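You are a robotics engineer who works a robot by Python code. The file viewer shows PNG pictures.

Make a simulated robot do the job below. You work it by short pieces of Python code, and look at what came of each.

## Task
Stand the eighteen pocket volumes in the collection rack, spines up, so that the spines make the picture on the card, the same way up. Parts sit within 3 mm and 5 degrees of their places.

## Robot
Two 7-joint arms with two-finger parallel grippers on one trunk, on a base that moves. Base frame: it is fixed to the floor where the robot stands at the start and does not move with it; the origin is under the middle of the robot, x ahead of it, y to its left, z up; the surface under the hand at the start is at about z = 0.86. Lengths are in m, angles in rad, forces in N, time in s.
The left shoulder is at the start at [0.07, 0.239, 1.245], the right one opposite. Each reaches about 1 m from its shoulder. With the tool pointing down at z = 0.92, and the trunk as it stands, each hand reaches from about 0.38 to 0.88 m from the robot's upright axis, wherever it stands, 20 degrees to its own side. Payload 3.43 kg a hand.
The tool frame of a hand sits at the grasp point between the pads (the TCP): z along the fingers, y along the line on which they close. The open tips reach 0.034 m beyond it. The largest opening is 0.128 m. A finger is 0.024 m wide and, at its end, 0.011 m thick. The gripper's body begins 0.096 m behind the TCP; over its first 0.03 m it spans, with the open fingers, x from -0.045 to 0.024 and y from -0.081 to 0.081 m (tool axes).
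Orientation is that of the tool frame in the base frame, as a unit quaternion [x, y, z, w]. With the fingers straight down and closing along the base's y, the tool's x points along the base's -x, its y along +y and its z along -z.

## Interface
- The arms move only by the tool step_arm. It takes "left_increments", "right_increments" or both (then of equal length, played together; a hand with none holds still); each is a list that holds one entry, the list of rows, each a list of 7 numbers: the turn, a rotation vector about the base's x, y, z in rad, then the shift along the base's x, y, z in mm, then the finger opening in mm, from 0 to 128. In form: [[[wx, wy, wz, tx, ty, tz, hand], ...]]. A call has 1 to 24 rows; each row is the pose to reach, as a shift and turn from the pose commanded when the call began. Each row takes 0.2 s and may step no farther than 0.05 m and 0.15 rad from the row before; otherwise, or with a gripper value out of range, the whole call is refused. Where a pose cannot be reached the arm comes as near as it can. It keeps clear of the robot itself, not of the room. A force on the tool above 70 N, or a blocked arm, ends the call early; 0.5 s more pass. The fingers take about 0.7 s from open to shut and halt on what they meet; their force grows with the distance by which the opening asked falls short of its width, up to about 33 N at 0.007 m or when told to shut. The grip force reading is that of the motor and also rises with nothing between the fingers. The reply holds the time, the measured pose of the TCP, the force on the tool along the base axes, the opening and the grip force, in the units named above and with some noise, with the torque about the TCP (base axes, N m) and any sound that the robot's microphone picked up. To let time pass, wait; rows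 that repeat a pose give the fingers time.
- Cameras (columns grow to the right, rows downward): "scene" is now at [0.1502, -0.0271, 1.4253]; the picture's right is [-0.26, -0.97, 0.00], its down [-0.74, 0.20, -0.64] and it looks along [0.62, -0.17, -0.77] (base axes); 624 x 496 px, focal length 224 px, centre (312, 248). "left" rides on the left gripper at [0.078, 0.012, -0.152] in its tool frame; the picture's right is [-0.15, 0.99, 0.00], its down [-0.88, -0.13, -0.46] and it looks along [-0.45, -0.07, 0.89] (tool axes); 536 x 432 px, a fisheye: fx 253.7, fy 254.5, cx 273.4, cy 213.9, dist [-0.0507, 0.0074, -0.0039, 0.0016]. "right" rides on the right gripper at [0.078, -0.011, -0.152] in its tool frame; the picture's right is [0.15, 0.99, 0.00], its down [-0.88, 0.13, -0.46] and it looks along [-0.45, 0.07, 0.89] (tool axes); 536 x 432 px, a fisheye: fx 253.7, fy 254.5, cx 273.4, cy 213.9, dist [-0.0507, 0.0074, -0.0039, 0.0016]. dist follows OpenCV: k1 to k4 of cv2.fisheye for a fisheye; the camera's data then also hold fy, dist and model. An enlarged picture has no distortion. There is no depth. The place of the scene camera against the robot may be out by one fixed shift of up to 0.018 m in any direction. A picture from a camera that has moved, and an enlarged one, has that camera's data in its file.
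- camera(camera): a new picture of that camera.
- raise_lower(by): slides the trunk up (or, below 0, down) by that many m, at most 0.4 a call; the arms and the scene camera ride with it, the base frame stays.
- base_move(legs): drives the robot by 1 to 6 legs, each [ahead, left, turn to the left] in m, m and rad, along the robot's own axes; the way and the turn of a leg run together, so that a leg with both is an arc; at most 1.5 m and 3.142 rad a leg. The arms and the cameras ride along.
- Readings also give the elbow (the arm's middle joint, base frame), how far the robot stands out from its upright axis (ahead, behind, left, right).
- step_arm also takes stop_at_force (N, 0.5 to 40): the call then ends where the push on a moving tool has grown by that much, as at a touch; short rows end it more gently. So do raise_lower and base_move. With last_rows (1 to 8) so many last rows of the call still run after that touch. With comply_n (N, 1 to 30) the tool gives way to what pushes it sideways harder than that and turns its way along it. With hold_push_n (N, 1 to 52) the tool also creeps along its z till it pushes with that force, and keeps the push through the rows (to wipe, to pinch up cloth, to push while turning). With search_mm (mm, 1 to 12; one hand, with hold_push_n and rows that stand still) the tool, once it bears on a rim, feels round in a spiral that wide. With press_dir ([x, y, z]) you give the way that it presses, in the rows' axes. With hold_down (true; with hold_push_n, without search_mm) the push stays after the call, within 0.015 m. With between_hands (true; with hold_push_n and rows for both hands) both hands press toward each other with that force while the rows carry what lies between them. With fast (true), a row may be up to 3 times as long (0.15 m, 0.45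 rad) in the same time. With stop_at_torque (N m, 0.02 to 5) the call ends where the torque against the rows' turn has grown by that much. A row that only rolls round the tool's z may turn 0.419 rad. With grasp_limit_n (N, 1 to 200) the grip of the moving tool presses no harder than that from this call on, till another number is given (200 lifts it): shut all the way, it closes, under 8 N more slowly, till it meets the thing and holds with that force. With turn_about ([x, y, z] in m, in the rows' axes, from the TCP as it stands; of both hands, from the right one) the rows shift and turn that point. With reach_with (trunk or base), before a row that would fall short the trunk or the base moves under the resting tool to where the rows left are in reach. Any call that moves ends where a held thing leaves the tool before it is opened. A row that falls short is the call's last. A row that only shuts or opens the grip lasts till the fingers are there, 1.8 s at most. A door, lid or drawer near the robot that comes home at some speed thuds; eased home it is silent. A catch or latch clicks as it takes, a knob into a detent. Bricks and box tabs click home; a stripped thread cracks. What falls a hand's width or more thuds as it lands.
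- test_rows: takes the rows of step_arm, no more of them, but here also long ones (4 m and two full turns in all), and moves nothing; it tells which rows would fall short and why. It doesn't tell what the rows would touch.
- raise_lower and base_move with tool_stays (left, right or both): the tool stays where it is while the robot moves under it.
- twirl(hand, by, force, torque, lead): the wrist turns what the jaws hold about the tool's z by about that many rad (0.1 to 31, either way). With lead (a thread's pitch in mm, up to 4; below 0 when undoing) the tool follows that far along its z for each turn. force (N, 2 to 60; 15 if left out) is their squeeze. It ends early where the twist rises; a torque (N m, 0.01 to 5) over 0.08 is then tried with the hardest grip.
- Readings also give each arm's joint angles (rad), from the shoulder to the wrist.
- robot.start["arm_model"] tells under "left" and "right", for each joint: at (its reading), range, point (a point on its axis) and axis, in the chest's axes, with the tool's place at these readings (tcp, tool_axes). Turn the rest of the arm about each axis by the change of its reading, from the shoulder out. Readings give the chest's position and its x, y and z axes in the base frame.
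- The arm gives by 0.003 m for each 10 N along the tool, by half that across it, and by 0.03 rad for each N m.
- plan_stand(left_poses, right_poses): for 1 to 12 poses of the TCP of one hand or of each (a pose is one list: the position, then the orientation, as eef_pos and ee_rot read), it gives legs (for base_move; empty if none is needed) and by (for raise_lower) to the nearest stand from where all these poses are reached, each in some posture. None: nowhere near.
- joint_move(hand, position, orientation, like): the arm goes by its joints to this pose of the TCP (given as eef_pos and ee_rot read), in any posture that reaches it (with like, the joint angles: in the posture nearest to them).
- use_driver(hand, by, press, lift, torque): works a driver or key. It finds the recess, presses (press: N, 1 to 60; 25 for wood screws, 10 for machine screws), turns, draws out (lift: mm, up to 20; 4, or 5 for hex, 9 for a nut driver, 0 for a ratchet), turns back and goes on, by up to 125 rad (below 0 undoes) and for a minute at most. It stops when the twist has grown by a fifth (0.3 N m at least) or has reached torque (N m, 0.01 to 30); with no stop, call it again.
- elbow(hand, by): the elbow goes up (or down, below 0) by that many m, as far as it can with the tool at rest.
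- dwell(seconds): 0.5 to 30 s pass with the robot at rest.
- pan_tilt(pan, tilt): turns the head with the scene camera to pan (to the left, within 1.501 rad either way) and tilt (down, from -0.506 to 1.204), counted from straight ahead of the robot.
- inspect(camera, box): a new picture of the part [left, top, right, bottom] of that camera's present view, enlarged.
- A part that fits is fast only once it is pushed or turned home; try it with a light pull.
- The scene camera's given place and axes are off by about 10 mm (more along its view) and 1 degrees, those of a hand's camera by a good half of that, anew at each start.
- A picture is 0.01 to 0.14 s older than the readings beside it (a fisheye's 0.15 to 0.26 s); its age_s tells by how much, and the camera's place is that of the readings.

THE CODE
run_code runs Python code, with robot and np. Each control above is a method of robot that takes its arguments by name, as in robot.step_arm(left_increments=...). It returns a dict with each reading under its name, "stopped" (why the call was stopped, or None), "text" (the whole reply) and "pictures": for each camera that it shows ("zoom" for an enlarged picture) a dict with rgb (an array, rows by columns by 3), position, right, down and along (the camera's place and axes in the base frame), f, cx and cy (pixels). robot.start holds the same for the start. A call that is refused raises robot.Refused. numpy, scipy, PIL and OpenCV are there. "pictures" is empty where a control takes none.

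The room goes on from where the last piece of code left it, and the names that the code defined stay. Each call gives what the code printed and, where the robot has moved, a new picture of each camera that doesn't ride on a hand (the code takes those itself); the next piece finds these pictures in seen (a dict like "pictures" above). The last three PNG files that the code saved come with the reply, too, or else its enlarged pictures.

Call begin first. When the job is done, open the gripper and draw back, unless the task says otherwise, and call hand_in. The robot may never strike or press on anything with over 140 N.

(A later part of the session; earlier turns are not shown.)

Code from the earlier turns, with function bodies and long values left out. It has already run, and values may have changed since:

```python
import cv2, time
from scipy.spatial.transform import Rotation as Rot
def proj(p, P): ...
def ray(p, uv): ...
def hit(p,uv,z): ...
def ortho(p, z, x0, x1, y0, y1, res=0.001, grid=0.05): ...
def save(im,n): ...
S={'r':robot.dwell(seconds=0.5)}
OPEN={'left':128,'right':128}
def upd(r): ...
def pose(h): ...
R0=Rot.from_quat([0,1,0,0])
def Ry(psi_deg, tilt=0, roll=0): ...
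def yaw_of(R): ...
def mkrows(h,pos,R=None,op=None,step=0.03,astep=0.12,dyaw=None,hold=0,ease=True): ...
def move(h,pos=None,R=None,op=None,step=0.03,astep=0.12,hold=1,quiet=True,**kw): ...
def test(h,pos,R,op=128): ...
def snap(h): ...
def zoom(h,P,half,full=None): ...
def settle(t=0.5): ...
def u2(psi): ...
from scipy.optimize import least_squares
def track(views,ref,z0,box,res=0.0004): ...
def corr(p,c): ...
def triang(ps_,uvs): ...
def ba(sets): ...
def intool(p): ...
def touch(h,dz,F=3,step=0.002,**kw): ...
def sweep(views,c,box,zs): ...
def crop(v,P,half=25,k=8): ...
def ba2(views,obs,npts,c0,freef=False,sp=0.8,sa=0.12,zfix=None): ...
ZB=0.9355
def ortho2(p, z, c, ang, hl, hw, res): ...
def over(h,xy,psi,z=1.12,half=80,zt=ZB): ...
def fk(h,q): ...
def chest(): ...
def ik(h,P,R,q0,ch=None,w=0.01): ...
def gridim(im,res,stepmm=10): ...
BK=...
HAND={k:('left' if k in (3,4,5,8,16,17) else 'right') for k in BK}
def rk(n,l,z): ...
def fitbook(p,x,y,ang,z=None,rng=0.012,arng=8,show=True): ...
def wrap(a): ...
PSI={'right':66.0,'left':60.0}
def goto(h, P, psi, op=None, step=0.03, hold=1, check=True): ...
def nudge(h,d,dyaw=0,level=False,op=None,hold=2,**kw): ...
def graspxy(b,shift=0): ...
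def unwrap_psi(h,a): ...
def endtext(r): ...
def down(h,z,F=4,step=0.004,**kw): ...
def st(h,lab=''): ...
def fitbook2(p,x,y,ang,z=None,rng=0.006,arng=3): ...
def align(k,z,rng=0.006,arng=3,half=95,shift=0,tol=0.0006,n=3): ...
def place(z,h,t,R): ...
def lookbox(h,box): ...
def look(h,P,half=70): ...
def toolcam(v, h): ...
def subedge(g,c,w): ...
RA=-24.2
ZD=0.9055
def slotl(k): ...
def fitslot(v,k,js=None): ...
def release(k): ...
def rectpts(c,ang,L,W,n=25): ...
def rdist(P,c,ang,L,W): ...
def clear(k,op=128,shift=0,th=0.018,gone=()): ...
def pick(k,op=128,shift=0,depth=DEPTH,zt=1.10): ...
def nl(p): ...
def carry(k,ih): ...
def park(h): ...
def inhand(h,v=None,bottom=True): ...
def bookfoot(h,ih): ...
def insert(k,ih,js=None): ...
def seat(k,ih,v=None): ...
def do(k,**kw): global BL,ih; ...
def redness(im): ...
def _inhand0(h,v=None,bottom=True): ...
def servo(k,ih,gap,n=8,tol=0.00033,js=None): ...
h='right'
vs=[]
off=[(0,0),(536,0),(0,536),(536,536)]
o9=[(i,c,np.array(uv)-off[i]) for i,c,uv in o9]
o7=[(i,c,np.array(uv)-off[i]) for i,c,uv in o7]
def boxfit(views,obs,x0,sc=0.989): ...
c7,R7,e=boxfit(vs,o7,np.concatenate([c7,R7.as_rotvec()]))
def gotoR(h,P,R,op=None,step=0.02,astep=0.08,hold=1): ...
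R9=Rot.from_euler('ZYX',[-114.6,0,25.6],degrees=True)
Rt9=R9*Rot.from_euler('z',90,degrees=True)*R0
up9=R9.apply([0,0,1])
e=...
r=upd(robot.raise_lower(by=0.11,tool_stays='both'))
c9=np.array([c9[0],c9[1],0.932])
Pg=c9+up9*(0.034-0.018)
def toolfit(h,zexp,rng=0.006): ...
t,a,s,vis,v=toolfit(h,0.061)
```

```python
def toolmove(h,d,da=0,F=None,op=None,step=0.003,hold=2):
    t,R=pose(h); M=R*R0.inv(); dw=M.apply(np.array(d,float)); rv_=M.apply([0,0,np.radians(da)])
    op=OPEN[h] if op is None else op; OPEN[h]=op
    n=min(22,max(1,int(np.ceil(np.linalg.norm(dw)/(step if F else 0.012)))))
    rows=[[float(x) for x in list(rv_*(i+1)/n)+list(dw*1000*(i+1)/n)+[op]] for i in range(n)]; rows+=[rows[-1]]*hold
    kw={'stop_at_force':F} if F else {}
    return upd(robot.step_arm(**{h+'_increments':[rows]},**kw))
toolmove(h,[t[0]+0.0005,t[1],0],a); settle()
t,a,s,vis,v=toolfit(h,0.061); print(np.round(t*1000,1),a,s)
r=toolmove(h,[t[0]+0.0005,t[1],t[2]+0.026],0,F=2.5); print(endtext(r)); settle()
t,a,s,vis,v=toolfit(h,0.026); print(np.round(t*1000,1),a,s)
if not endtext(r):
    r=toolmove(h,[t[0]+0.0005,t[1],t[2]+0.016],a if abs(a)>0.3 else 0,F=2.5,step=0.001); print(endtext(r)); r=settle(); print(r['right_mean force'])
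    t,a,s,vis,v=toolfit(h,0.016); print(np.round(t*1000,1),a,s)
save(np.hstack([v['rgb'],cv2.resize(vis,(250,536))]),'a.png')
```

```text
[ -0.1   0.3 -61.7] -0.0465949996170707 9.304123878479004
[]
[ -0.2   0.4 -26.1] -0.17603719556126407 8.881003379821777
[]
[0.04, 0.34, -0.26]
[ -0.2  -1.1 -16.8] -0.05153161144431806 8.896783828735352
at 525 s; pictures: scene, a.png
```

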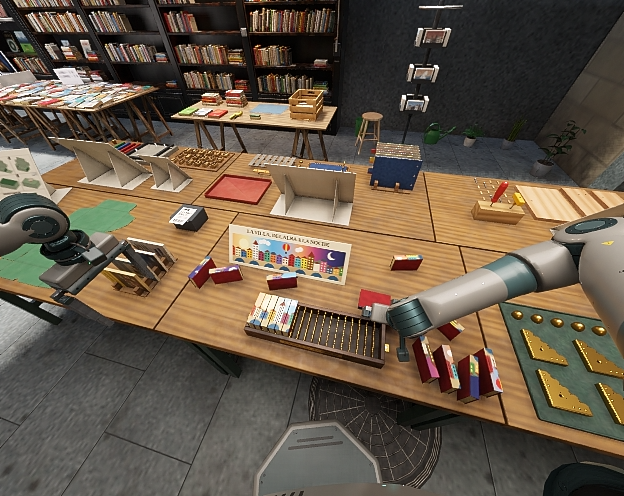

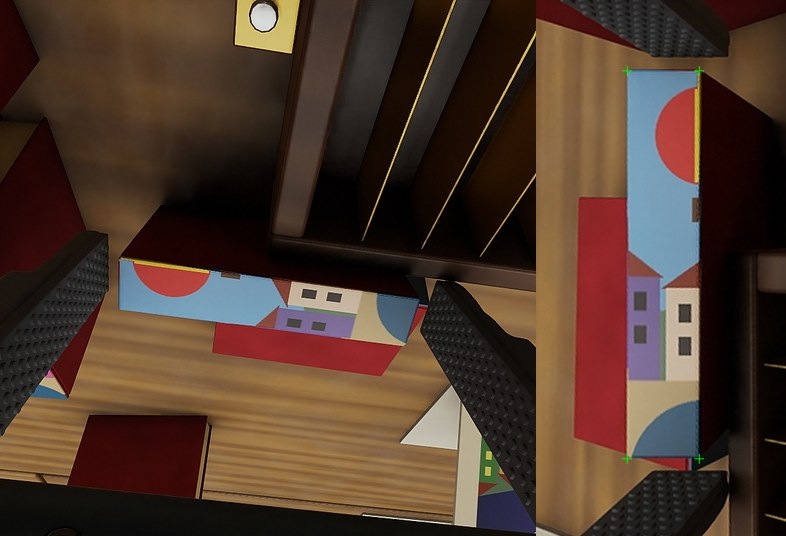

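```python
r=toolmove(h,[0,-0.0008,-0.0012],0,F=2.5,step=0.001); print(endtext(r)); settle()
t,a,s,vis,v=toolfit(h,0.016); print(np.round(t*1000,1),a,s)
nudge(h,[0,0,0],op=114,hold=1); nudge(h,[0,0,0],op=90,hold=4,grasp_limit_n=200); r=settle(); print(r['right_opening'],r['right_grip_force'],r['right_mean force'])
t,a,s,vis,v=toolfit(h,0.016); print(np.round(t*1000,2),a,s)
def slow(h,d,F=5,step=0.004,hold=1):
    d=np.array(d,float); n=min(23,max(1,int(np.ceil(np.linalg.norm(d)/step))))
    rows=[[0,0,0]+[float(x) for x in d*1000*(i+1)/n]+[OPEN[h]] for i in range(n)]; rows+=[rows[-1]]*hold
    return upd(robot.step_arm(**{h+'_increments':[rows]},**({'stop_at_force':F} if F else {})))
r=slow(h,[0,0,0.008],F=6,step=0.002); print(endtext(r)); r=settle(); print(r['right_opening'],r['right_grip_force'],r['right_mean force'])
t,a,s,vis,v=toolfit(h,0.016); print(np.round(t*1000,2),a,s)
for i in range(3):
    r=settle(2.0); t,a,s,vis,v=toolfit(h,0.016); print(np.round(t*1000,2),round(a,2),r['right_opening'],r['right_grip_force'],r['right_mean force'])
save(v['rgb'],'a.png')
```

```text
[]
[ -0.2  -0.2 -16.3] -8.214025510255851e-05 9.025672912597656
0.1093 33.0 [0.14, 0.03, 2.13]
[ -0.05  -0.03 -16.41] 0.17193549704006728 9.055503845214844
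[]
0.1093 32.8 [0.49, -0.12, -1.12]
[ -0.04  -0.02 -16.43] 0.17122146890852719 8.897055625915527
[ -0.05  -0.02 -16.41] 0.17 0.1093 33.0 [-0.08, -0.01, -1.28]
[ -0.05  -0.03 -16.41] 0.17 0.1093 32.6 [0.03, -0.05, -1.09]
[ -0.05  -0.03 -16.42] 0.17 0.1093 33.1 [0.01, 0.09, -1.39]
at 537 s; pictures: scene, a.png
```

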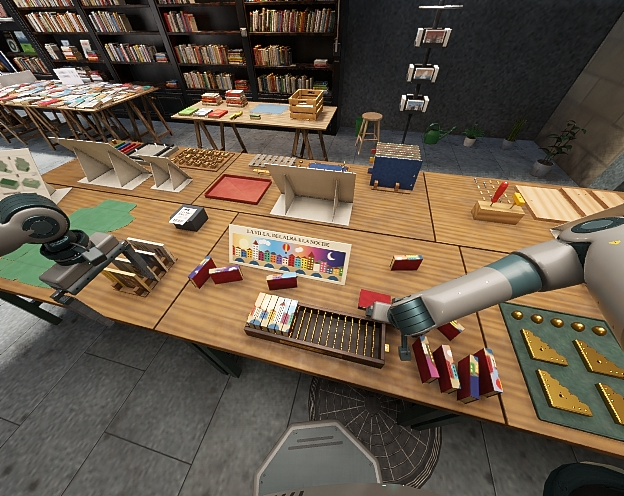

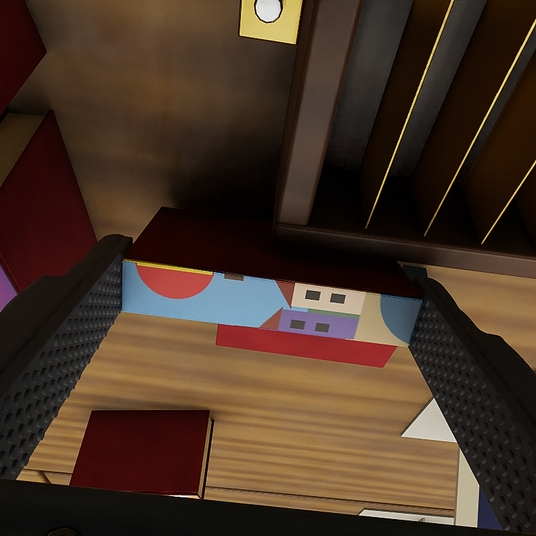

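```python
r=slow(h,[0,0,0.03],F=6,step=0.003); print(endtext(r))
ft=lambda: pose(h)[0]+(pose(h)[1]*R0.inv()).apply([0,0,-0.0915])
F0=ft(); print('foot',nl(F0),F0[2])
# turn upright about the foot while backing away from the wall
F1=rk(0.13,-0.212,0.905)
gotoR(h,F1+[0,0,0.0915],Ry(-24.6),step=0.008,astep=0.035); PSI[h]=-24.6
goto(h,rk(0.254,-0.212,0.995),-24.6,step=0.015)
goto(h,rk(0.254,-0.344,0.975),-24.6,step=0.015); r=settle(); print(r['right_opening'],r['right_mean force'])
t,a,s,vis,v=toolfit(h,0.016); print(np.round(t*1000,2),a,s, np.degrees(pose(h)[1].apply([0,0,1])[:2]))
r=down(h,0.945,F=3,step=0.0015); print(endtext(r),r['right_eef_pos']); r=settle(); print(r['right_mean force'],r['right_ft_torque'])
save(v['rgb'],'a.png')
```

```text
[]
foot (np.float64(0.10215483326177568), np.float64(-0.2191713227396393)) 0.9007884102930278
0.1093 [-0.51, 0.26, -1.13]
[ -0.31  -0.04 -16.32] 0.13734297202819334 8.038651466369629 [-0.0245146  -0.11191947]
["stopped in row 20 (right hand): the force on the tool changed by as much as was asked; the commanded pose now lies on the row's line, as far along as the tool got"] [0.6342, -0.4409, 0.9504]
[-0.42, -0.35, -0.13] [0.04, -0.04, 0.01]
at 553 s; pictures: scene, a.png
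```

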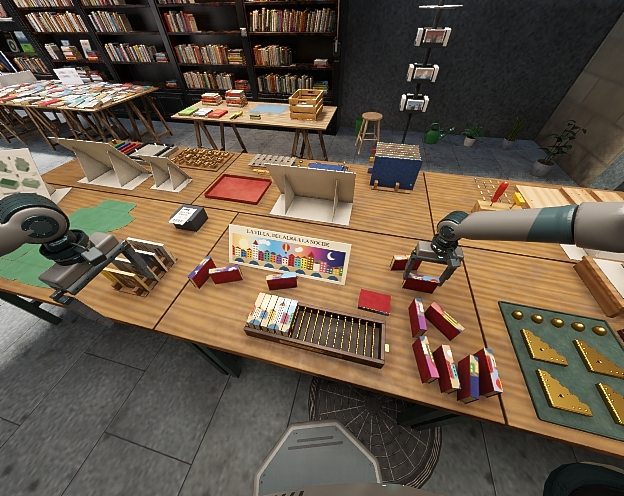

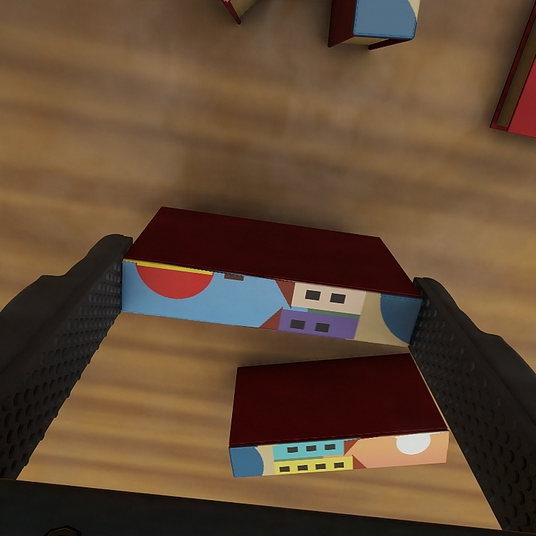

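```python
nudge(h,[0,0,0],op=116,hold=2); nudge(h,[0,0,0],op=128,hold=2); slow(h,[0,0,0.04],F=None,step=0.01); settle()
BK[9]=(*rk(0.254,-0.344,0)[:2],-114.6); v=look(h,[*BK[9][:2],ZB],95); b,zb,s,vis=fitbook2(v,*BK[9]); print(b,zb,s); BK[9]=b
goto(h,rk(0.25,-0.33,1.06),-24.6)
A7=-116.4; TH=35
Rb7=Rot.from_euler('ZYX',[A7,0,90],degrees=True)
Rt7=Rot.from_euler('ZYX',[A7,0,TH],degrees=True)*Rot.from_euler('z',90,degrees=True)*R0; up7=-Rt7.apply([0,0,1])
tip7=np.array([c7[0],c7[1],0.8695])+0.016*u2(A7+90); Pg7=tip7+0.034*up7
Rrel=Rb7.inv()*Rt7
Rs7=Rot.from_euler('z',A7+180,degrees=True)*Rrel
print(up7,-Rs7.apply([0,0,1]),Rs7.apply([1,0,0]),np.degrees((Rt7.inv()*Rs7).as_rotvec()))
q=np.array(S['r']['right_joint angles'])
for lab,P,R in (('standoff',Pg7+0.06*up7,Rt7),('grasp',Pg7,Rt7),('lift',rk(0.17,-0.19,1.02),Rt7),('roll90',rk(0.17,-0.19,1.03),Rt7*Rot.from_euler('z',-90,degrees=True)),('roll180',rk(0.17,-0.19,1.03),Rs7),('set',rk(0.20,-0.18,0.945),Rs7),('back',rk(0.14,-0.18,0.99),Rs7)):
    q,ep,ea,el=ik(h,P,R,q); print(lab,np.round(q,2),round(ep*1000,1),round(ea,3),np.round(el,2))
print(test(h,Pg7+0.06*up7,Rt7)['text'])
save(vis,'a.png')
```

```text
(np.float64(0.6343453510358539), np.float64(-0.44053718988576673), np.float64(-114.80049037068082)) 0.9353028759950621 8.335565567016602
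[-0.51375916  0.25503226  0.81915204] [-0.73372412  0.36422382  0.57357644] [ 0.51375916 -0.25503226  0.81915204] [-3.12566720e+01 -1.49880108e-14  1.77265396e+02]
standoff [ 1.06  0.71 -1.95  2.19  0.27 -1.58  2.12] 0.0 0.0 [ 0.4  -0.48  1.26]
grasp [ 1.03  0.69 -1.96  2.01  0.24 -1.42  2.1 ] 0.0 0.0 [ 0.4  -0.47  1.25]
lift [ 1.25  0.8  -1.87  2.13  0.48 -1.45  1.94] 0.0 0.0 [ 0.4  -0.51  1.33]
roll90 [ 1.66  0.61 -2.42  2.15  0.56 -1.24  0.76] 0.0 0.0 [ 0.47 -0.45  1.45]
roll180 [ 1.57  0.45 -2.57  2.18  0.26 -1.61 -0.52] 0.0 0.0 [ 0.5  -0.4   1.41]
set [ 1.42  0.4  -2.57  1.91  0.2  -1.48 -0.51] 0.0 0.0 [ 0.51 -0.38  1.35]
back [ 1.45  0.4  -2.55  2.14  0.23 -1.68 -0.48] 0.0 0.0 [ 0.51 -0.38  1.36]
every row is in reach
at 558 s; pictures: scene, a.png
```

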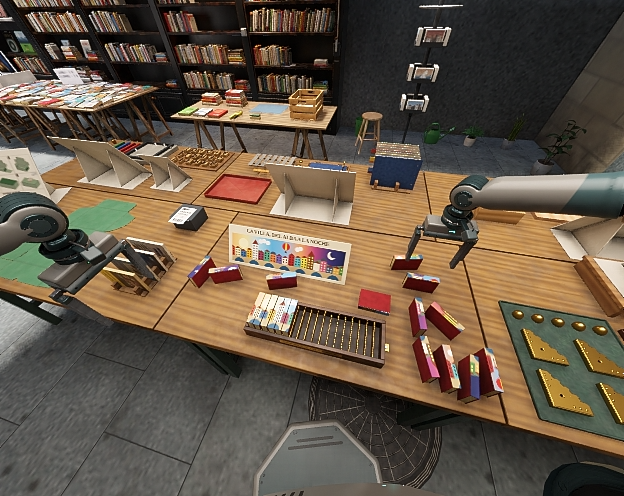

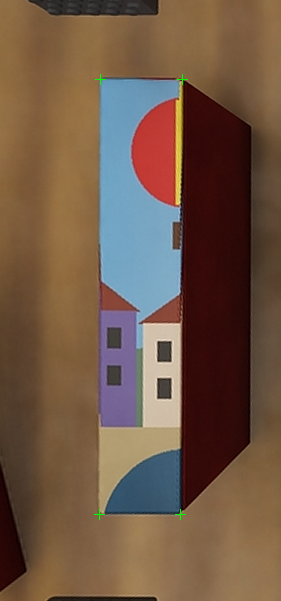

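```python
goto(h,rk(0.12,-0.186,1.05),A7+90)
gotoR(h,Pg7+0.07*up7+[0,0,0.04],Rt7); gotoR(h,Pg7+0.05*up7,Rt7,step=0.01); settle()
v=lookbox(h,[158,90,388,320]); save(v['rgb'],'a.png')
def show7(v):
    cc=np.array([c7[0],c7[1],0])+0.0375*u2(A7+90); im=ortho2(v,0.8804,cc,A7+90,0.06,0.08,0.00025); H,W=im.shape[:2]
    for a in (-1,1):
        for b in (-1,1): cv2.drawMarker(im,(int((W-1)/2+b*0.055/0.00025),int((H-1)/2+a*0.0375/0.00025)),(0,255,0),cv2.MARKER_CROSS,11,1)
    return im
save(show7(v),'b.png'); print(S['r']['right_joint angles'],S['r']['right_elbow'])
robot.inspect(camera='scene',box=[310,250,490,390]); z=robot.inspect(camera='scene',box=[310,250,490,390])['pictures']['zoom']; save(z['rgb'],'c.png')
```

```text
[1.206, 0.642, -2.171, 2.168, 0.298, -1.513, 2.281] [0.4309, -0.4589, 1.2964]
at 566 s; pictures: scene, a.png, b.png, c.png
```

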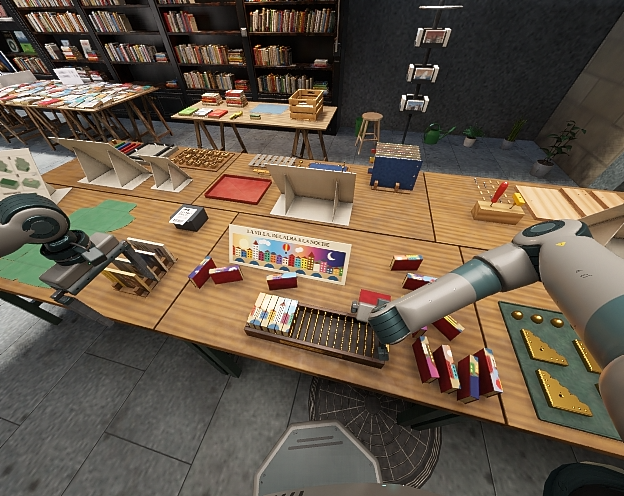

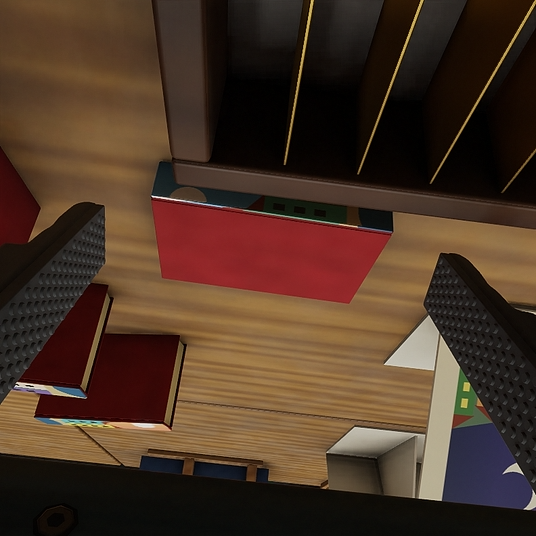

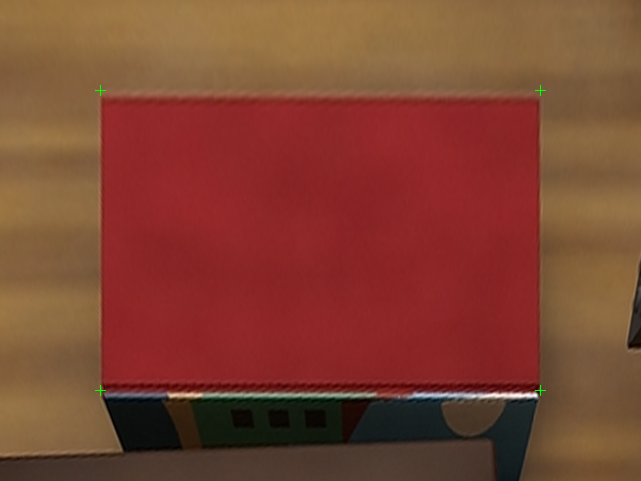

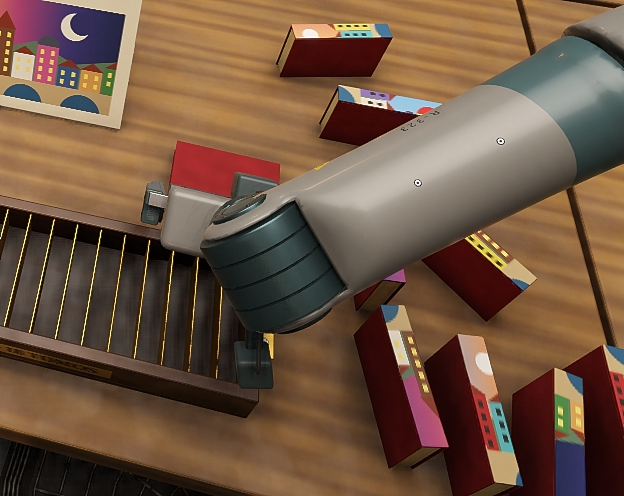

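```python
d=Pg7+0.012*up7-pose(h)[0]; r=slow(h,d,F=2.5,step=0.003); print(endtext(r))
if not endtext(r):
    d=Pg7-0.005*up7-pose(h)[0]; r=slow(h,d,F=2.5,step=0.0008); print(endtext(r)); r=settle(); print(r['right_mean force'],(pose(h)[0]-Pg7)*1000)
    r=slow(h,[0,0,0.002],F=None); r=settle(); print(r['right_mean force'],(pose(h)[0]-Pg7)*1000)
v=lookbox(h,[158,90,388,320]); save(v['rgb'],'a.png'); save(show7(v),'b.png')
```

```text
[]
["stopped in row 22 (right hand): the force on the tool changed by as much as was asked; the commanded pose now lies on the row's line, as far along as the tool got"]
[-0.12, -0.02, -0.25] [ 3.17078904  0.16531444 -2.85116951]
[-0.01, 0.11, -0.11] [ 1.77078904  0.06531444 -0.25116951]
at 575 s; pictures: scene, a.png, b.png
```

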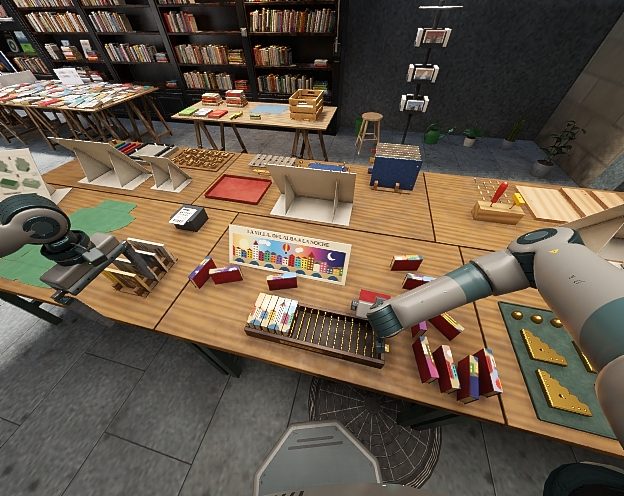

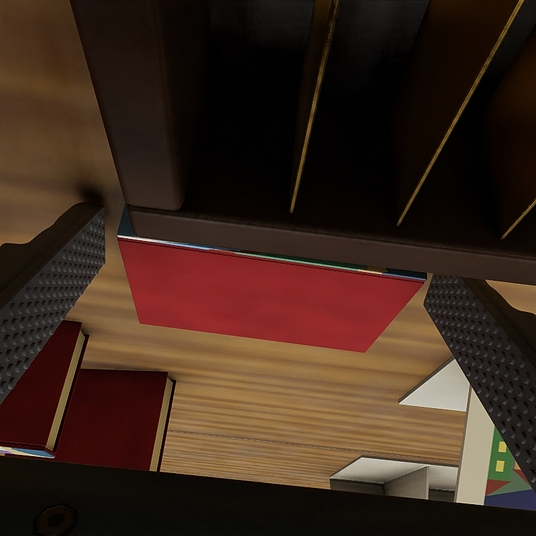

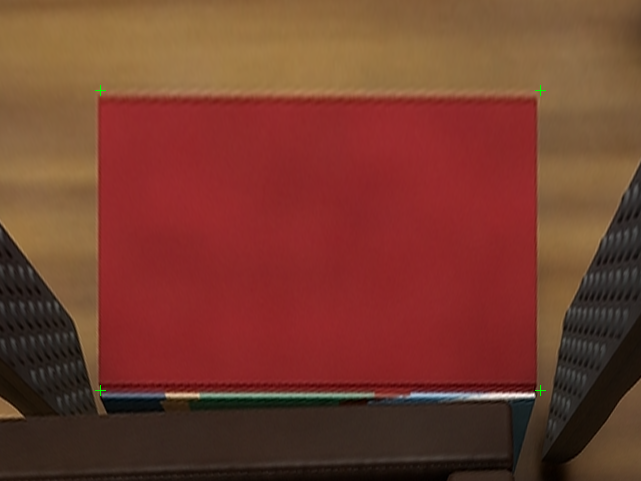

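```python
nudge(h,[0,0,0],op=114,hold=1); nudge(h,[0,0,0],op=90,hold=4,grasp_limit_n=200); r=settle(); print(r['right_opening'],r['right_grip_force'],r['right_mean force'])
va=lookbox(h,[158,90,388,320]); Rrel=Rb7.inv()*pose(h)[1]
r=slow(h,[0,0,0.015],F=6,step=0.002); print(endtext(r)); r=settle(2.0); print(r['right_opening'],r['right_grip_force'],r['right_mean force'])
vb=lookbox(h,[158,90,388,320]); save(np.hstack([va['rgb'],vb['rgb']]),'a.png')
```

```text
0.1095 32.9 [-0.14, 0.03, 0.09]
[]
0.1095 33.1 [-0.09, 0.02, -1.21]
at 582 s; pictures: scene, a.png
```

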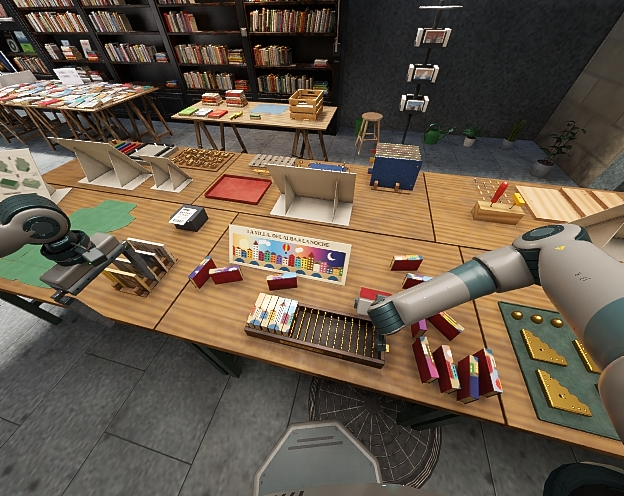

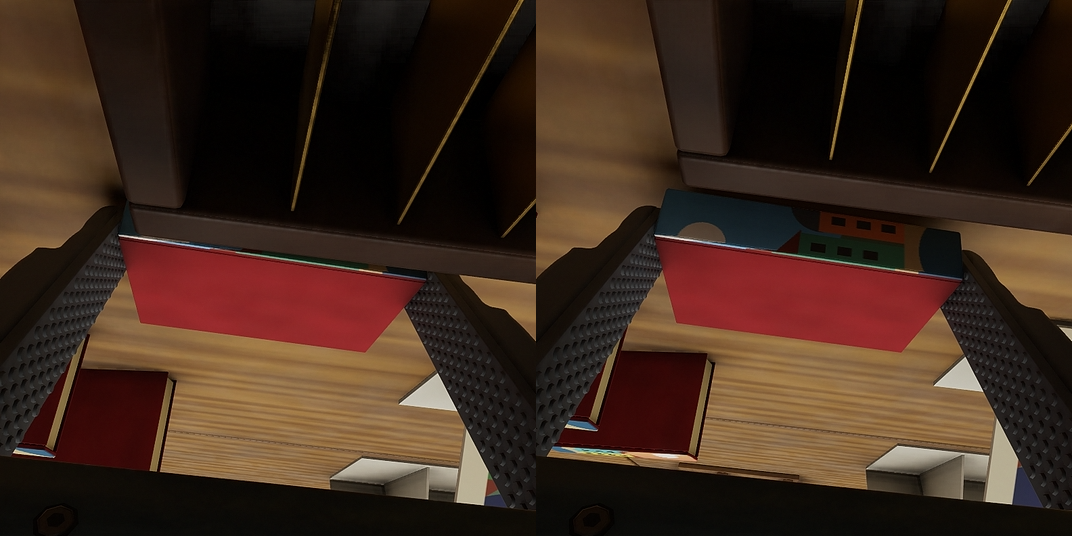

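```python
pg=Pg7+np.array([0.0018,0,-0.0003]); footrel=Rt7.inv().apply(np.array([c7[0],c7[1],0.8702])+0.074*u2(A7+90)-pg); print('foot in tool',footrel)
gotoR(h,rk(0.13,-0.18,1.02),Rt7,step=0.012)
def Rroll(f): return Rot.from_euler('ZYX',[A7,0,TH+(90-2*TH)*f],degrees=True)*Rot.from_euler('z',90,degrees=True)*R0*Rot.from_euler('z',-180*f,degrees=True)
Rs7=Rot.from_euler('z',A7+180,degrees=True)*Rb7.inv()*Rt7; print(np.degrees((Rroll(1)*Rs7.inv()).magnitude()))
for f_ in (0.25,0.5,0.75,1.0):
    r=gotoR(h,rk(0.13,-0.18,1.02),Rroll(f_),astep=0.08,hold=0); print(f_,r['right_joint angles'],r['right_opening'])
Ps=rk(0.21,-0.18,0.86)-Rs7.apply(footrel); print(nl(Ps),Ps[2])
gotoR(h,Ps+[0,0,0.022],Rs7,step=0.012); r=settle(); print(r['right_joint angles'],r['right_elbow'],r['right_mean force'],np.degrees((pose(h)[1]*Rs7.inv()).as_rotvec()))
vc=lookbox(h,[158,90,388,320]); save(np.hstack([vb['rgb'],vc['rgb']]),'a.png')
```

```text
foot in tool [-0.04676369 -0.00080034  0.06552351]
move err 3.0 mm 0.41 deg [ 1.4 -2.6 -0.7]
2.9878598581878635e-14
0.25 [1.382, 0.658, -2.176, 2.232, 0.38, -1.55, 1.475] 0.1095
0.5 [1.368, 0.637, -2.218, 2.244, 0.288, -1.627, 0.742] 0.1095
0.75 [1.34, 0.6, -2.253, 2.232, 0.199, -1.709, -0.002] 0.1095
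1.0 [1.285, 0.59, -2.25, 2.225, 0.096, -1.803, -0.789] 0.1095
(np.float64(0.1831378986239028), np.float64(-0.17976899583383768)) 0.9358893176675046
[1.197, 0.606, -2.187, 1.967, 0.047, -1.576, -0.852] [0.4422, -0.4467, 1.2972] [-0.07, 0.3, -1.13] [ 0.01998817  0.44320539 -0.23362668]
at 597 s; pictures: scene, a.png
```

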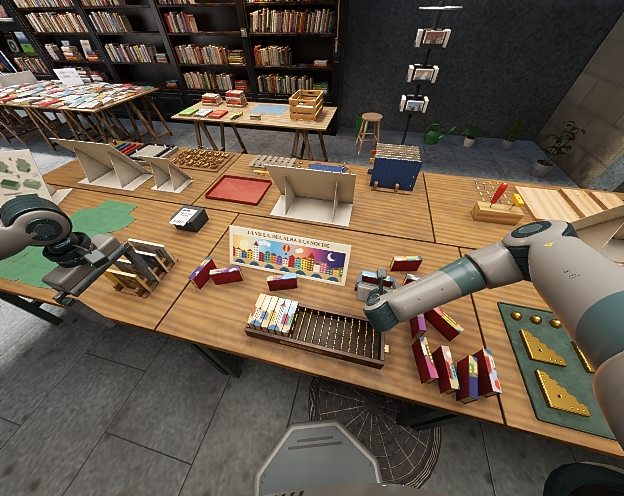

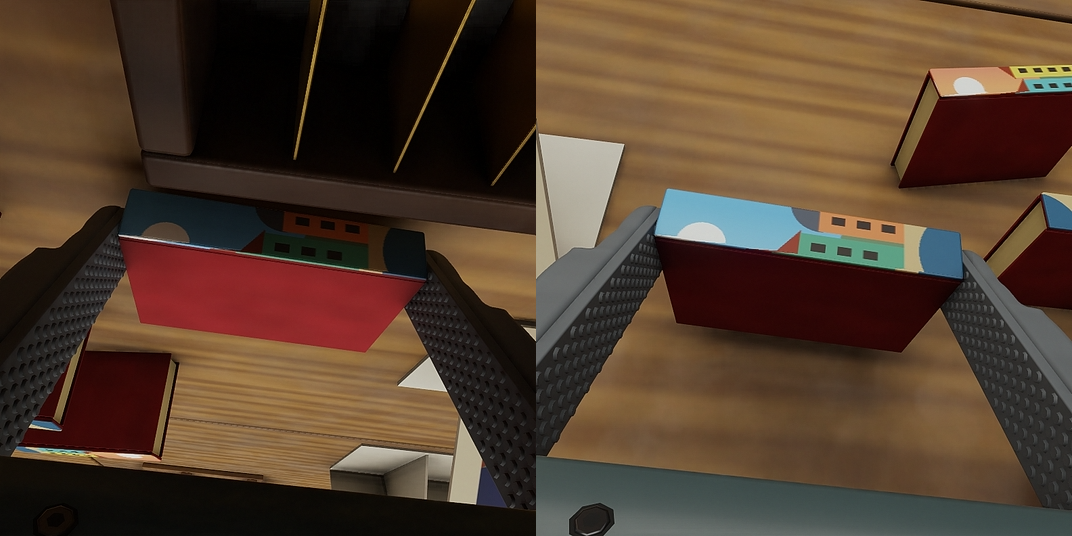

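```python
r=down(h,Ps[2]-0.005,F=2.5,step=0.0012); print(endtext(r),pose(h)[0]-Ps); r=settle(); print(r['right_mean force'],r['right_ft_torque'])
if abs(pose(h)[0][2]-Ps[2])<0.004 and r['right_mean force'][2]>-0.7:
    nudge(h,[0,0,0],op=115,hold=3); nudge(h,[0,0,0],op=128,hold=2); settle()
    va=lookbox(h,[158,90,388,320])
    r=slow(h,-Rs7.apply([0,0,0.03])+[0,0,0.02],F=4,step=0.004); print(endtext(r)); r=slow(h,[0,0,0.07],F=None,step=0.015); settle()
    vb=lookbox(h,[158,90,388,320]); save(np.hstack([va['rgb'],vb['rgb']]),'a.png')
```

```text
["stopped in row 23 (right hand): the force on the tool changed by as much as was asked; the commanded pose now lies on the row's line, as far along as the tool got"] [0.00251231 0.0005769  0.00041068]
[0.21, 0.12, -0.18] [-0.03, 0.05, -0.01]
[]
at 611 s; pictures: scene, a.png
```

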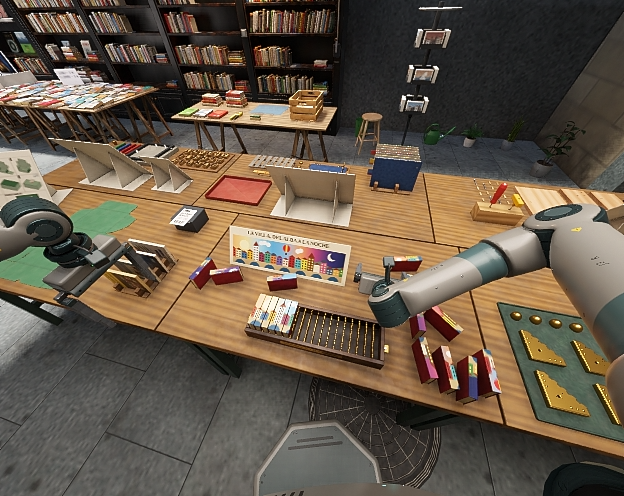

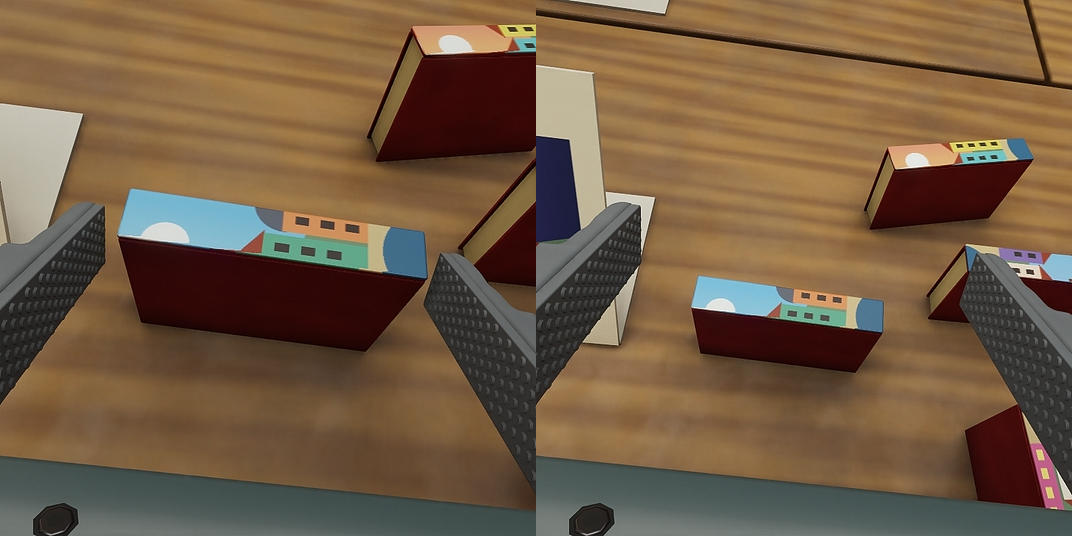

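```python
gotoR(h,rk(0.19,-0.19,1.09),Ry(153.6)); PSI[h]=153.6
r=upd(robot.raise_lower(by=-0.10,tool_stays='both')); print(r['stopped'],r['chest position'],r['right_joint angles'],r['left_joint angles'])
BK[7]=(*rk(0.212,-0.18,0)[:2],63.6)
XOFF=0.0007; DEPTH=0.027; ZC=1.06
def pick(k,op=128,shift=0,depth=None,zt=1.10,th=0.018):
    depth=DEPTH if depth is None else depth
    h=HAND[k]; zg=ZB-depth+0.034
    P=graspxy(BK[k],shift); P[2]=zt
    goto(h,P,unwrap_psi(h,BK[k][2]+90),op=op)
    settle(); v=look(h,[BK[k][0],BK[k][1],ZB],70); b,s,vis=fitbook(v,*BK[k],rng=0.009,arng=5.6); print(' first',np.round(b,4),round(s,1)); BK[k]=b
    if s<6: save(vis,'a.png'); raise RuntimeError('weak fit')
    cl=clear(k,op,shift,th=th); print(' clear',cl)
    if min(c[1] for c in cl)<2: raise RuntimeError('tight')
    P=graspxy(BK[k],shift); P[2]=1.04; goto(h,P,unwrap_psi(h,BK[k][2]+90))
    r=down(h,0.985,F=4,step=0.005)
    if endtext(r): raise RuntimeError(str(endtext(r)))
    v,vis=align(k,0.985,0.005,2.4,shift=shift,tol=0.001,n=2)
    r=down(h,zg,F=3,step=0.004)
    if endtext(r): raise RuntimeError(str(endtext(r)))
    v,vis2=align(k,zg,0.004,2.4,half=115,shift=shift,n=4)
    return grip(k,op,shift)
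def align(k,z,rng=0.006,arng=3,half=95,shift=0,tol=0.0006,n=3):
    h=HAND[k]
    for it in range(n):
        settle(); v=look(h,[BK[k][0],BK[k][1],ZB],half); b,zb,s,vis=fitbook2(v,*BK[k],rng=rng,arng=arng); BK[k]=b
        p,R=pose(h); d=graspxy(b,shift)-p; d[2]=z+(zb-ZB)-p[2]; da=wrap(b[2]+90-yaw_of(R))
        print(' align',k,'zb %.4f s %.1f'%(zb,s),'d',np.round(d*1000,1),'da %.2f'%da)
        if s<6.0: raise RuntimeError('weak fit')
        if np.hypot(*d[:2])<tol and abs(da)<0.3 and abs(d[2])<0.0015: break
        nudge(h,d*(1 if it==0 else 0.7),da*0.8 if abs(da)>0.28 else 0); rng=0.004; arng=2.4
    return v,vis
def grip(k,op=128,shift=0):
    h=HAND[k]
    if shift: nudge(h,-shift*u2(BK[k][2]),op=op-2*abs(shift)*1000,hold=1)
    if OPEN[h]>118: nudge(h,[0,0,0],op=114,hold=1)
    nudge(h,[0,0,0],op=90,hold=4,grasp_limit_n=200); r=settle()
    print(' grip',r[h+'_opening'],r[h+'_grip_force'],r[h+'_mean force'])
    if not 0.106<r[h+'_opening']<0.112: raise RuntimeError('odd width')
    r=slow(h,[0,0,0.010],F=None,step=0.003); r=settle(1.0); ih=inhand(h)
    print(' in hand',np.round(ih['top']*1000,2),'ang %.2f s %.1f bl %.2f bang %.2f n %d'%(ih['ang'],ih['s'],ih['bl']*1000,ih['bang'],ih['nb']),r[h+'_mean force'])
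    r=slow(h,[0,0,ZC-pose(h)[0][2]],F=None,step=0.008)
    if r['stopped']: raise RuntimeError(r['stopped'])
    return ih
def gotos(h,P,psi,step=0.018,astep=0.08):
    p0,_=pose(h); P=np.array(P,float); a0=PSI[h]; n=max(1,int(np.ceil(abs(psi-a0)/100)),int(np.ceil(np.linalg.norm(P-p0)/(22*step))))
    for i in range(n):
        t=(i+1)/n; gotoR(h,p0+(P-p0)*t,Ry(a0+(psi-a0)*t),step=step,astep=astep,hold=1 if i==n-1 else 0); PSI[h]=a0+(psi-a0)*t
def carry(k,ih):
    h=HAND[k]; p,_=pose(h); n,l=nl(p)
    if n>0.13 and l>-0.25: gotos(h,rk(0.10,l,ZC),PSI[h])
    elif n>0.13: gotos(h,rk(0.10,-0.22,ZC),PSI[h]+0.4*(RA+90-PSI[h]))
    l=slotl(k)-ih['foot'][0]
    gotos(h,rk(0,l,ZC),RA+90-wrap(ih['ang']+90))
    gotos(h,rk(0,l,ZD+0.050-ih['foot'][2]),PSI[h],step=0.008)
do(7)
```

```text
None [0.0897, 0.0508, 1.3498] [1.738, 0.831, -1.864, 1.874, 1.625, -1.37, -1.759] [1.525, 1.306, -1.435, 2.021, -1.546, 1.655, -1.178]
move err 3.3 mm 0.17 deg [ 0.2 -2.2 -2.5]
 first [ 0.6627 -0.2726 63.0338] 8.0
 clear [('card', np.float64(28.1)), (9, np.float64(36.7))]
 align 7 zb 0.9358 s 7.8 d [ 0.7  1.1 -0.4] da -0.19
 align 7 zb 0.9363 s 7.9 d [ 0.3 -0.6 -0.7] da -0.20
 align 7 zb 0.9338 s 7.2 d [ 0.5 -0.5  1. ] da -0.20
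 align 7 zb 0.9349 s 7.8 d [-0.2 -0.  -0.2] da -0.20
 grip 0.1095 33.3 [-0.29, 0.33, -0.16]
 in hand [ 1.35 -0.   -8.16] ang -90.22 s 7.5 bl 0.12 bang 0.03 n 24 [0.19, -0.27, -1.09]
 foot [  1.58   0.19 -83.75] Lb 0.1098
 servo 7 dn 0.20 dl 1.18 dz 0.7 da -0.25 nd 5 zd 0.9045 L 111.3
 servo 7 dn -0.25 dl -0.48 dz 0.8 da -0.25 nd 5 zd 0.9057 L 111.3
 servo 7 dn 0.24 dl 0.49 dz 0.3 da -0.24 nd 5 zd 0.9061 L 111.3
 servo 7 dn 0.35 dl 0.45 dz 0.6 da -0.24 nd 5 zd 0.9064 L 111.4
 servo 7 dn -0.38 dl -0.91 dz 1.0 da -0.25 nd 5 zd 0.9051 L 111.3
 servo 7 dn 0.36 dl 0.26 dz 1.2 da -0.23 nd 5 zd 0.9064 L 111.3
 down: stop foot z 0.8668 [-0.03, -0.17, -0.28] [0.0, 0.04, 0.0]
 placed 7 zb 0.9454 s 9.1 vs slot: dn -0.0 dl -1.2 above dividers 40.0 da 0.28
at 663 s; pictures: scene, book7.png
```

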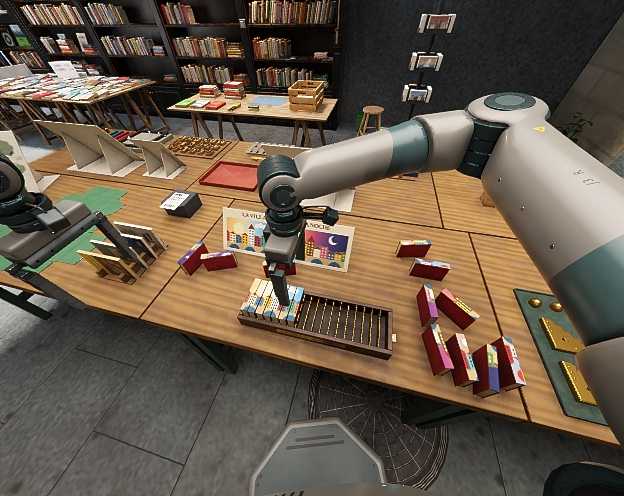

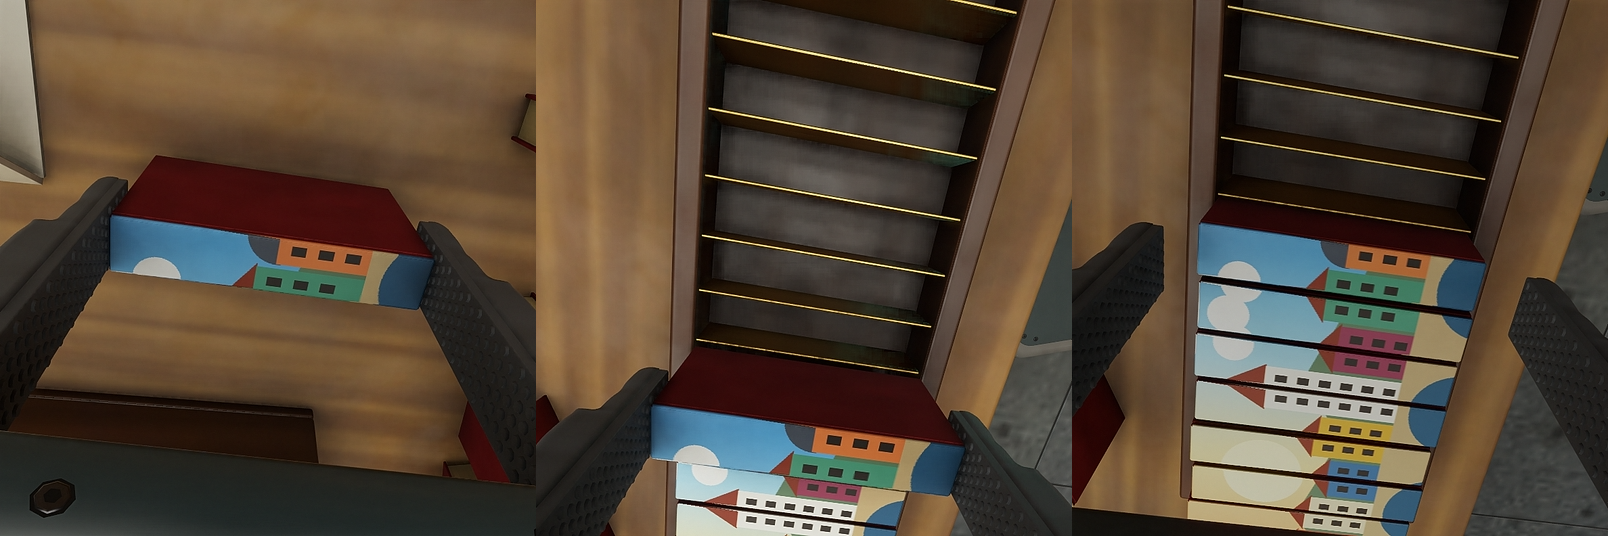

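```python
park('right'); do(8); park('left')
```

```text
first [ 7.42100e-01  6.85000e-02 -9.28417e+01] 7.5
 clear [('card', np.float64(19.3)), ('row', np.float64(52.9))]
 align 8 zb 0.9346 s 7.3 d [ 0.1 -0.8 -0.7] da 0.02
 align 8 zb 0.9363 s 6.9 d [ 0.2 -1.1 -0.7] da -0.02
 align 8 zb 0.9354 s 7.1 d [ 0.1 -0.1 -0.6] da -0.02
 grip 0.1094 32.7 [0.73, 0.31, 0.06]
 in hand [ 0.63  0.6  -7.87] ang -90.00 s 6.9 bl 0.55 bang -0.03 n 24 [0.07, 0.14, -0.9]
Traceback (most recent call last):
  File "code61", line 1, in <module>
    park('right'); do(8); park('left')
                   ~~^^^
  File "code40", line 34, in do
    ih=pick(k,**kw); print(' foot',np.round(ih['foot']*1000,2),'Lb %.4f'%ih['Lb'])
  File "code60", line 22, in pick
    return grip(k,op,shift)
  File "code60", line 43, in grip
    if r['stopped']: raise RuntimeError(r['stopped'])
                     ^^^^^^^^^^^^^^^^^^^^^^^^^^^^^^^^
RuntimeError: stopped in row 13 (left hand): the held thing left the tool; the commanded pose is now the measured one
at 689 s; pictures: scene, 982_zoom.png, 985_zoom.png, 991_zoom.png
```

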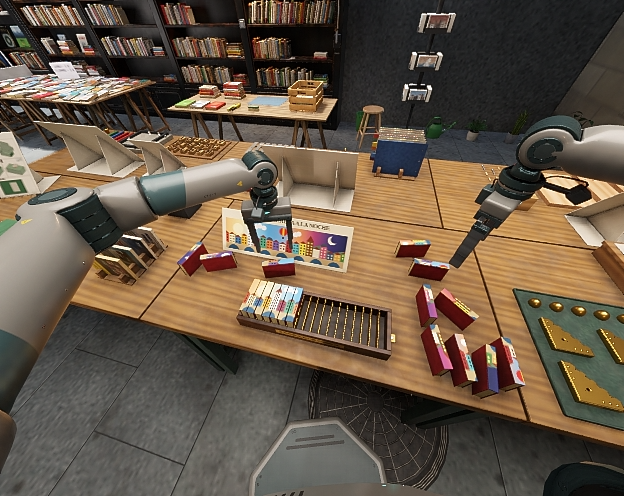

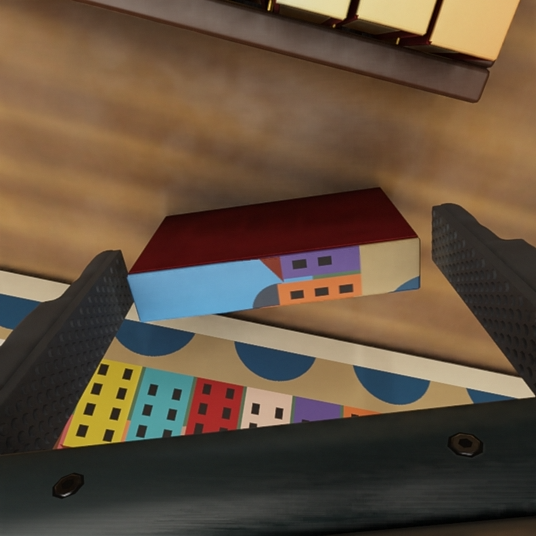

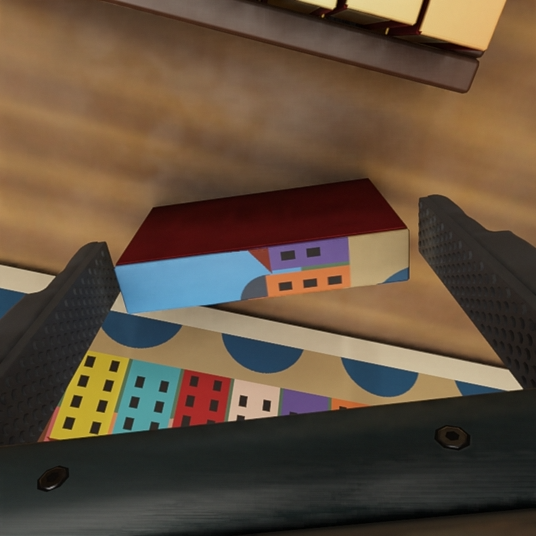

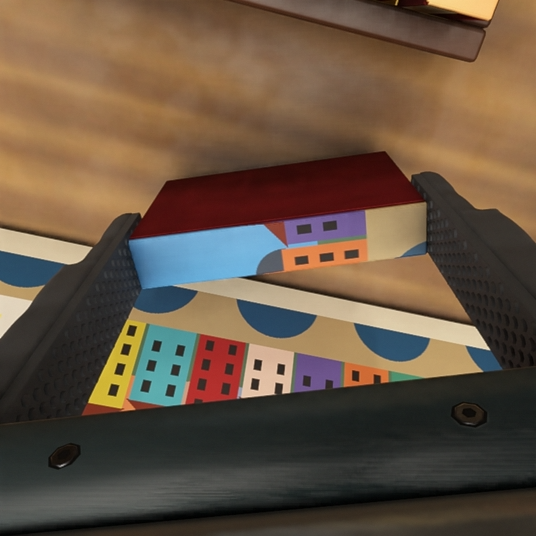

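```python
print(S['r']['text'])
h='left'; r=settle(); v=lookbox(h,[158,90,388,320]); save(v['rgb'],'a.png')
b,s,vis=fitbook(v,*BK[8],rng=0.015,arng=10); print(np.round(BK[8],4),np.round(b,4),s); save(vis,'b.png')
```

```text
time: 689.1
left_eef_pos: [0.7417, 0.0686, 1.0356]
left_ee_rot: [0.025, 1.0, 0.0, -0.003]
left_ft_force: [-0.4, 0.6, 0.5]
left_ft_torque: [0.01, -0.01, 0.0]
left_opening: 0.0901
left_grip_force: 0.1
left_joint angles: [1.403, 0.393, -1.527, 1.51, -1.723, 1.539, -1.976]
left_elbow: [0.5886, 0.3749, 1.2882]
right_eef_pos: [0.5486, -0.422, 1.1322]
right_ee_rot: [-0.258, 0.966, 0.001, 0.0]
right_ft_force: [0.0, -0.4, 0.6]
right_ft_torque: [-0.01, 0.02, 0.0]
right_opening: 0.1278
right_grip_force: 0.0
right_joint angles: [1.768, 1.236, -1.778, 2.011, 1.618, -1.52, 0.145]
right_elbow: [0.2603, -0.6032, 1.3859]
left joints allow a turn about the tool's z of: [0.873, -5.061]
trunk travel left (down, up): [-0.838, 0.102]
robot x, y, heading: [0.0819, 0.0504, -0.099]
stands out: [0.707, 0.299, 0.443, 0.712]
chest position: [0.0893, 0.0486, 1.3579]
chest axes: [[0.9951, -0.0992, -0.0042], [0.0992, 0.9951, 0.0013], [0.0041, -0.0018, 1.0]]
head pan, tilt: [-0.099, 0.85]
stopped in row 13 (left hand): the held thing left the tool; the commanded pose is now the measured one
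[ 7.41300e-01  6.85000e-02 -9.28846e+01] [ 7.40800e-01  6.86000e-02 -9.30478e+01] 7.354380130767822
at 690 s; pictures: scene, a.png, b.png
```

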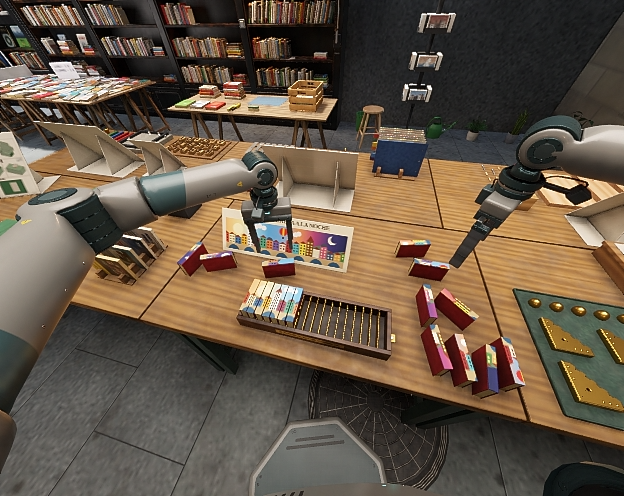

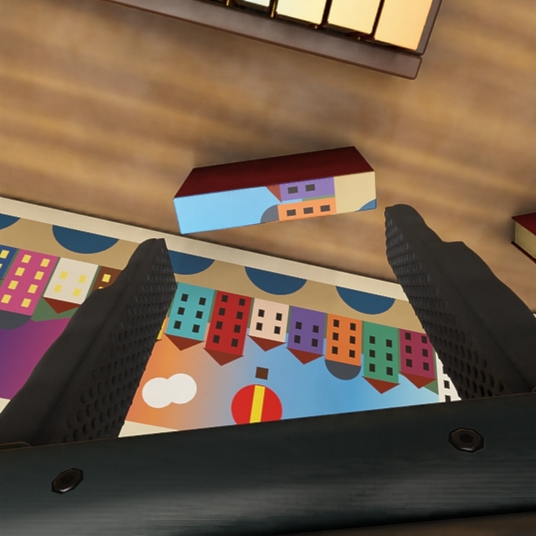

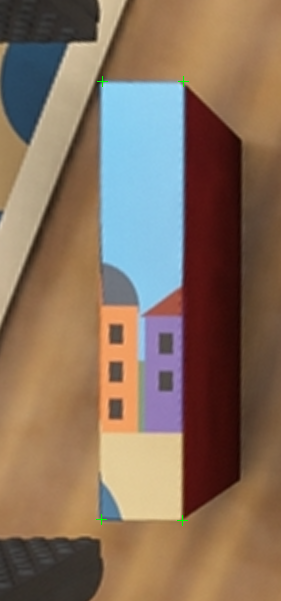

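```python
BK[8]=b; do(8); park('left')
```

```text
first [ 7.42700e-01  6.87000e-02 -9.30484e+01] 7.6
 clear [('card', np.float64(19.1)), ('row', np.float64(53.8))]
 align 8 zb 0.9367 s 7.0 d [-0.4 -0.1  1.2] da 0.39
 align 8 zb 0.9365 s 7.0 d [ 0.2  0.9 -0.5] da -0.14
 align 8 zb 0.9366 s 6.8 d [ 0.4 -0.   1.2] da -0.18
 grip 0.1092 32.7 [-0.28, -0.5, 0.07]
 in hand [ 1.04  0.78 -6.78] ang -90.22 s 6.1 bl 0.57 bang -0.06 n 24 [-0.04, -0.12, -1.31]
 foot [  1.24   0.73 -80.66] Lb 0.1106
move err 3.2 mm 0.27 deg [-3.1 -0.9  0.1]
 servo 8 dn -2.40 dl -1.18 dz 3.7 da -0.08 nd 5 zd 0.9076 L 111.7
 servo 8 dn 0.12 dl -0.71 dz 0.0 da -0.09 nd 5 zd 0.9087 L 111.6
 servo 8 dn 0.66 dl 0.30 dz -0.1 da -0.07 nd 5 zd 0.9086 L 111.6
 servo 8 dn 0.40 dl -0.03 dz -0.2 da -0.09 nd 5 zd 0.9082 L 111.6
 down: stop foot z 0.8687 [0.55, 0.03, -0.24] [0.0, 0.07, 0.02]
 placed 8 zb 0.9459 s 8.9 vs slot: dn 0.8 dl -0.9 above dividers 38.3 da 0.10
at 738 s; pictures: scene, book8.png
```

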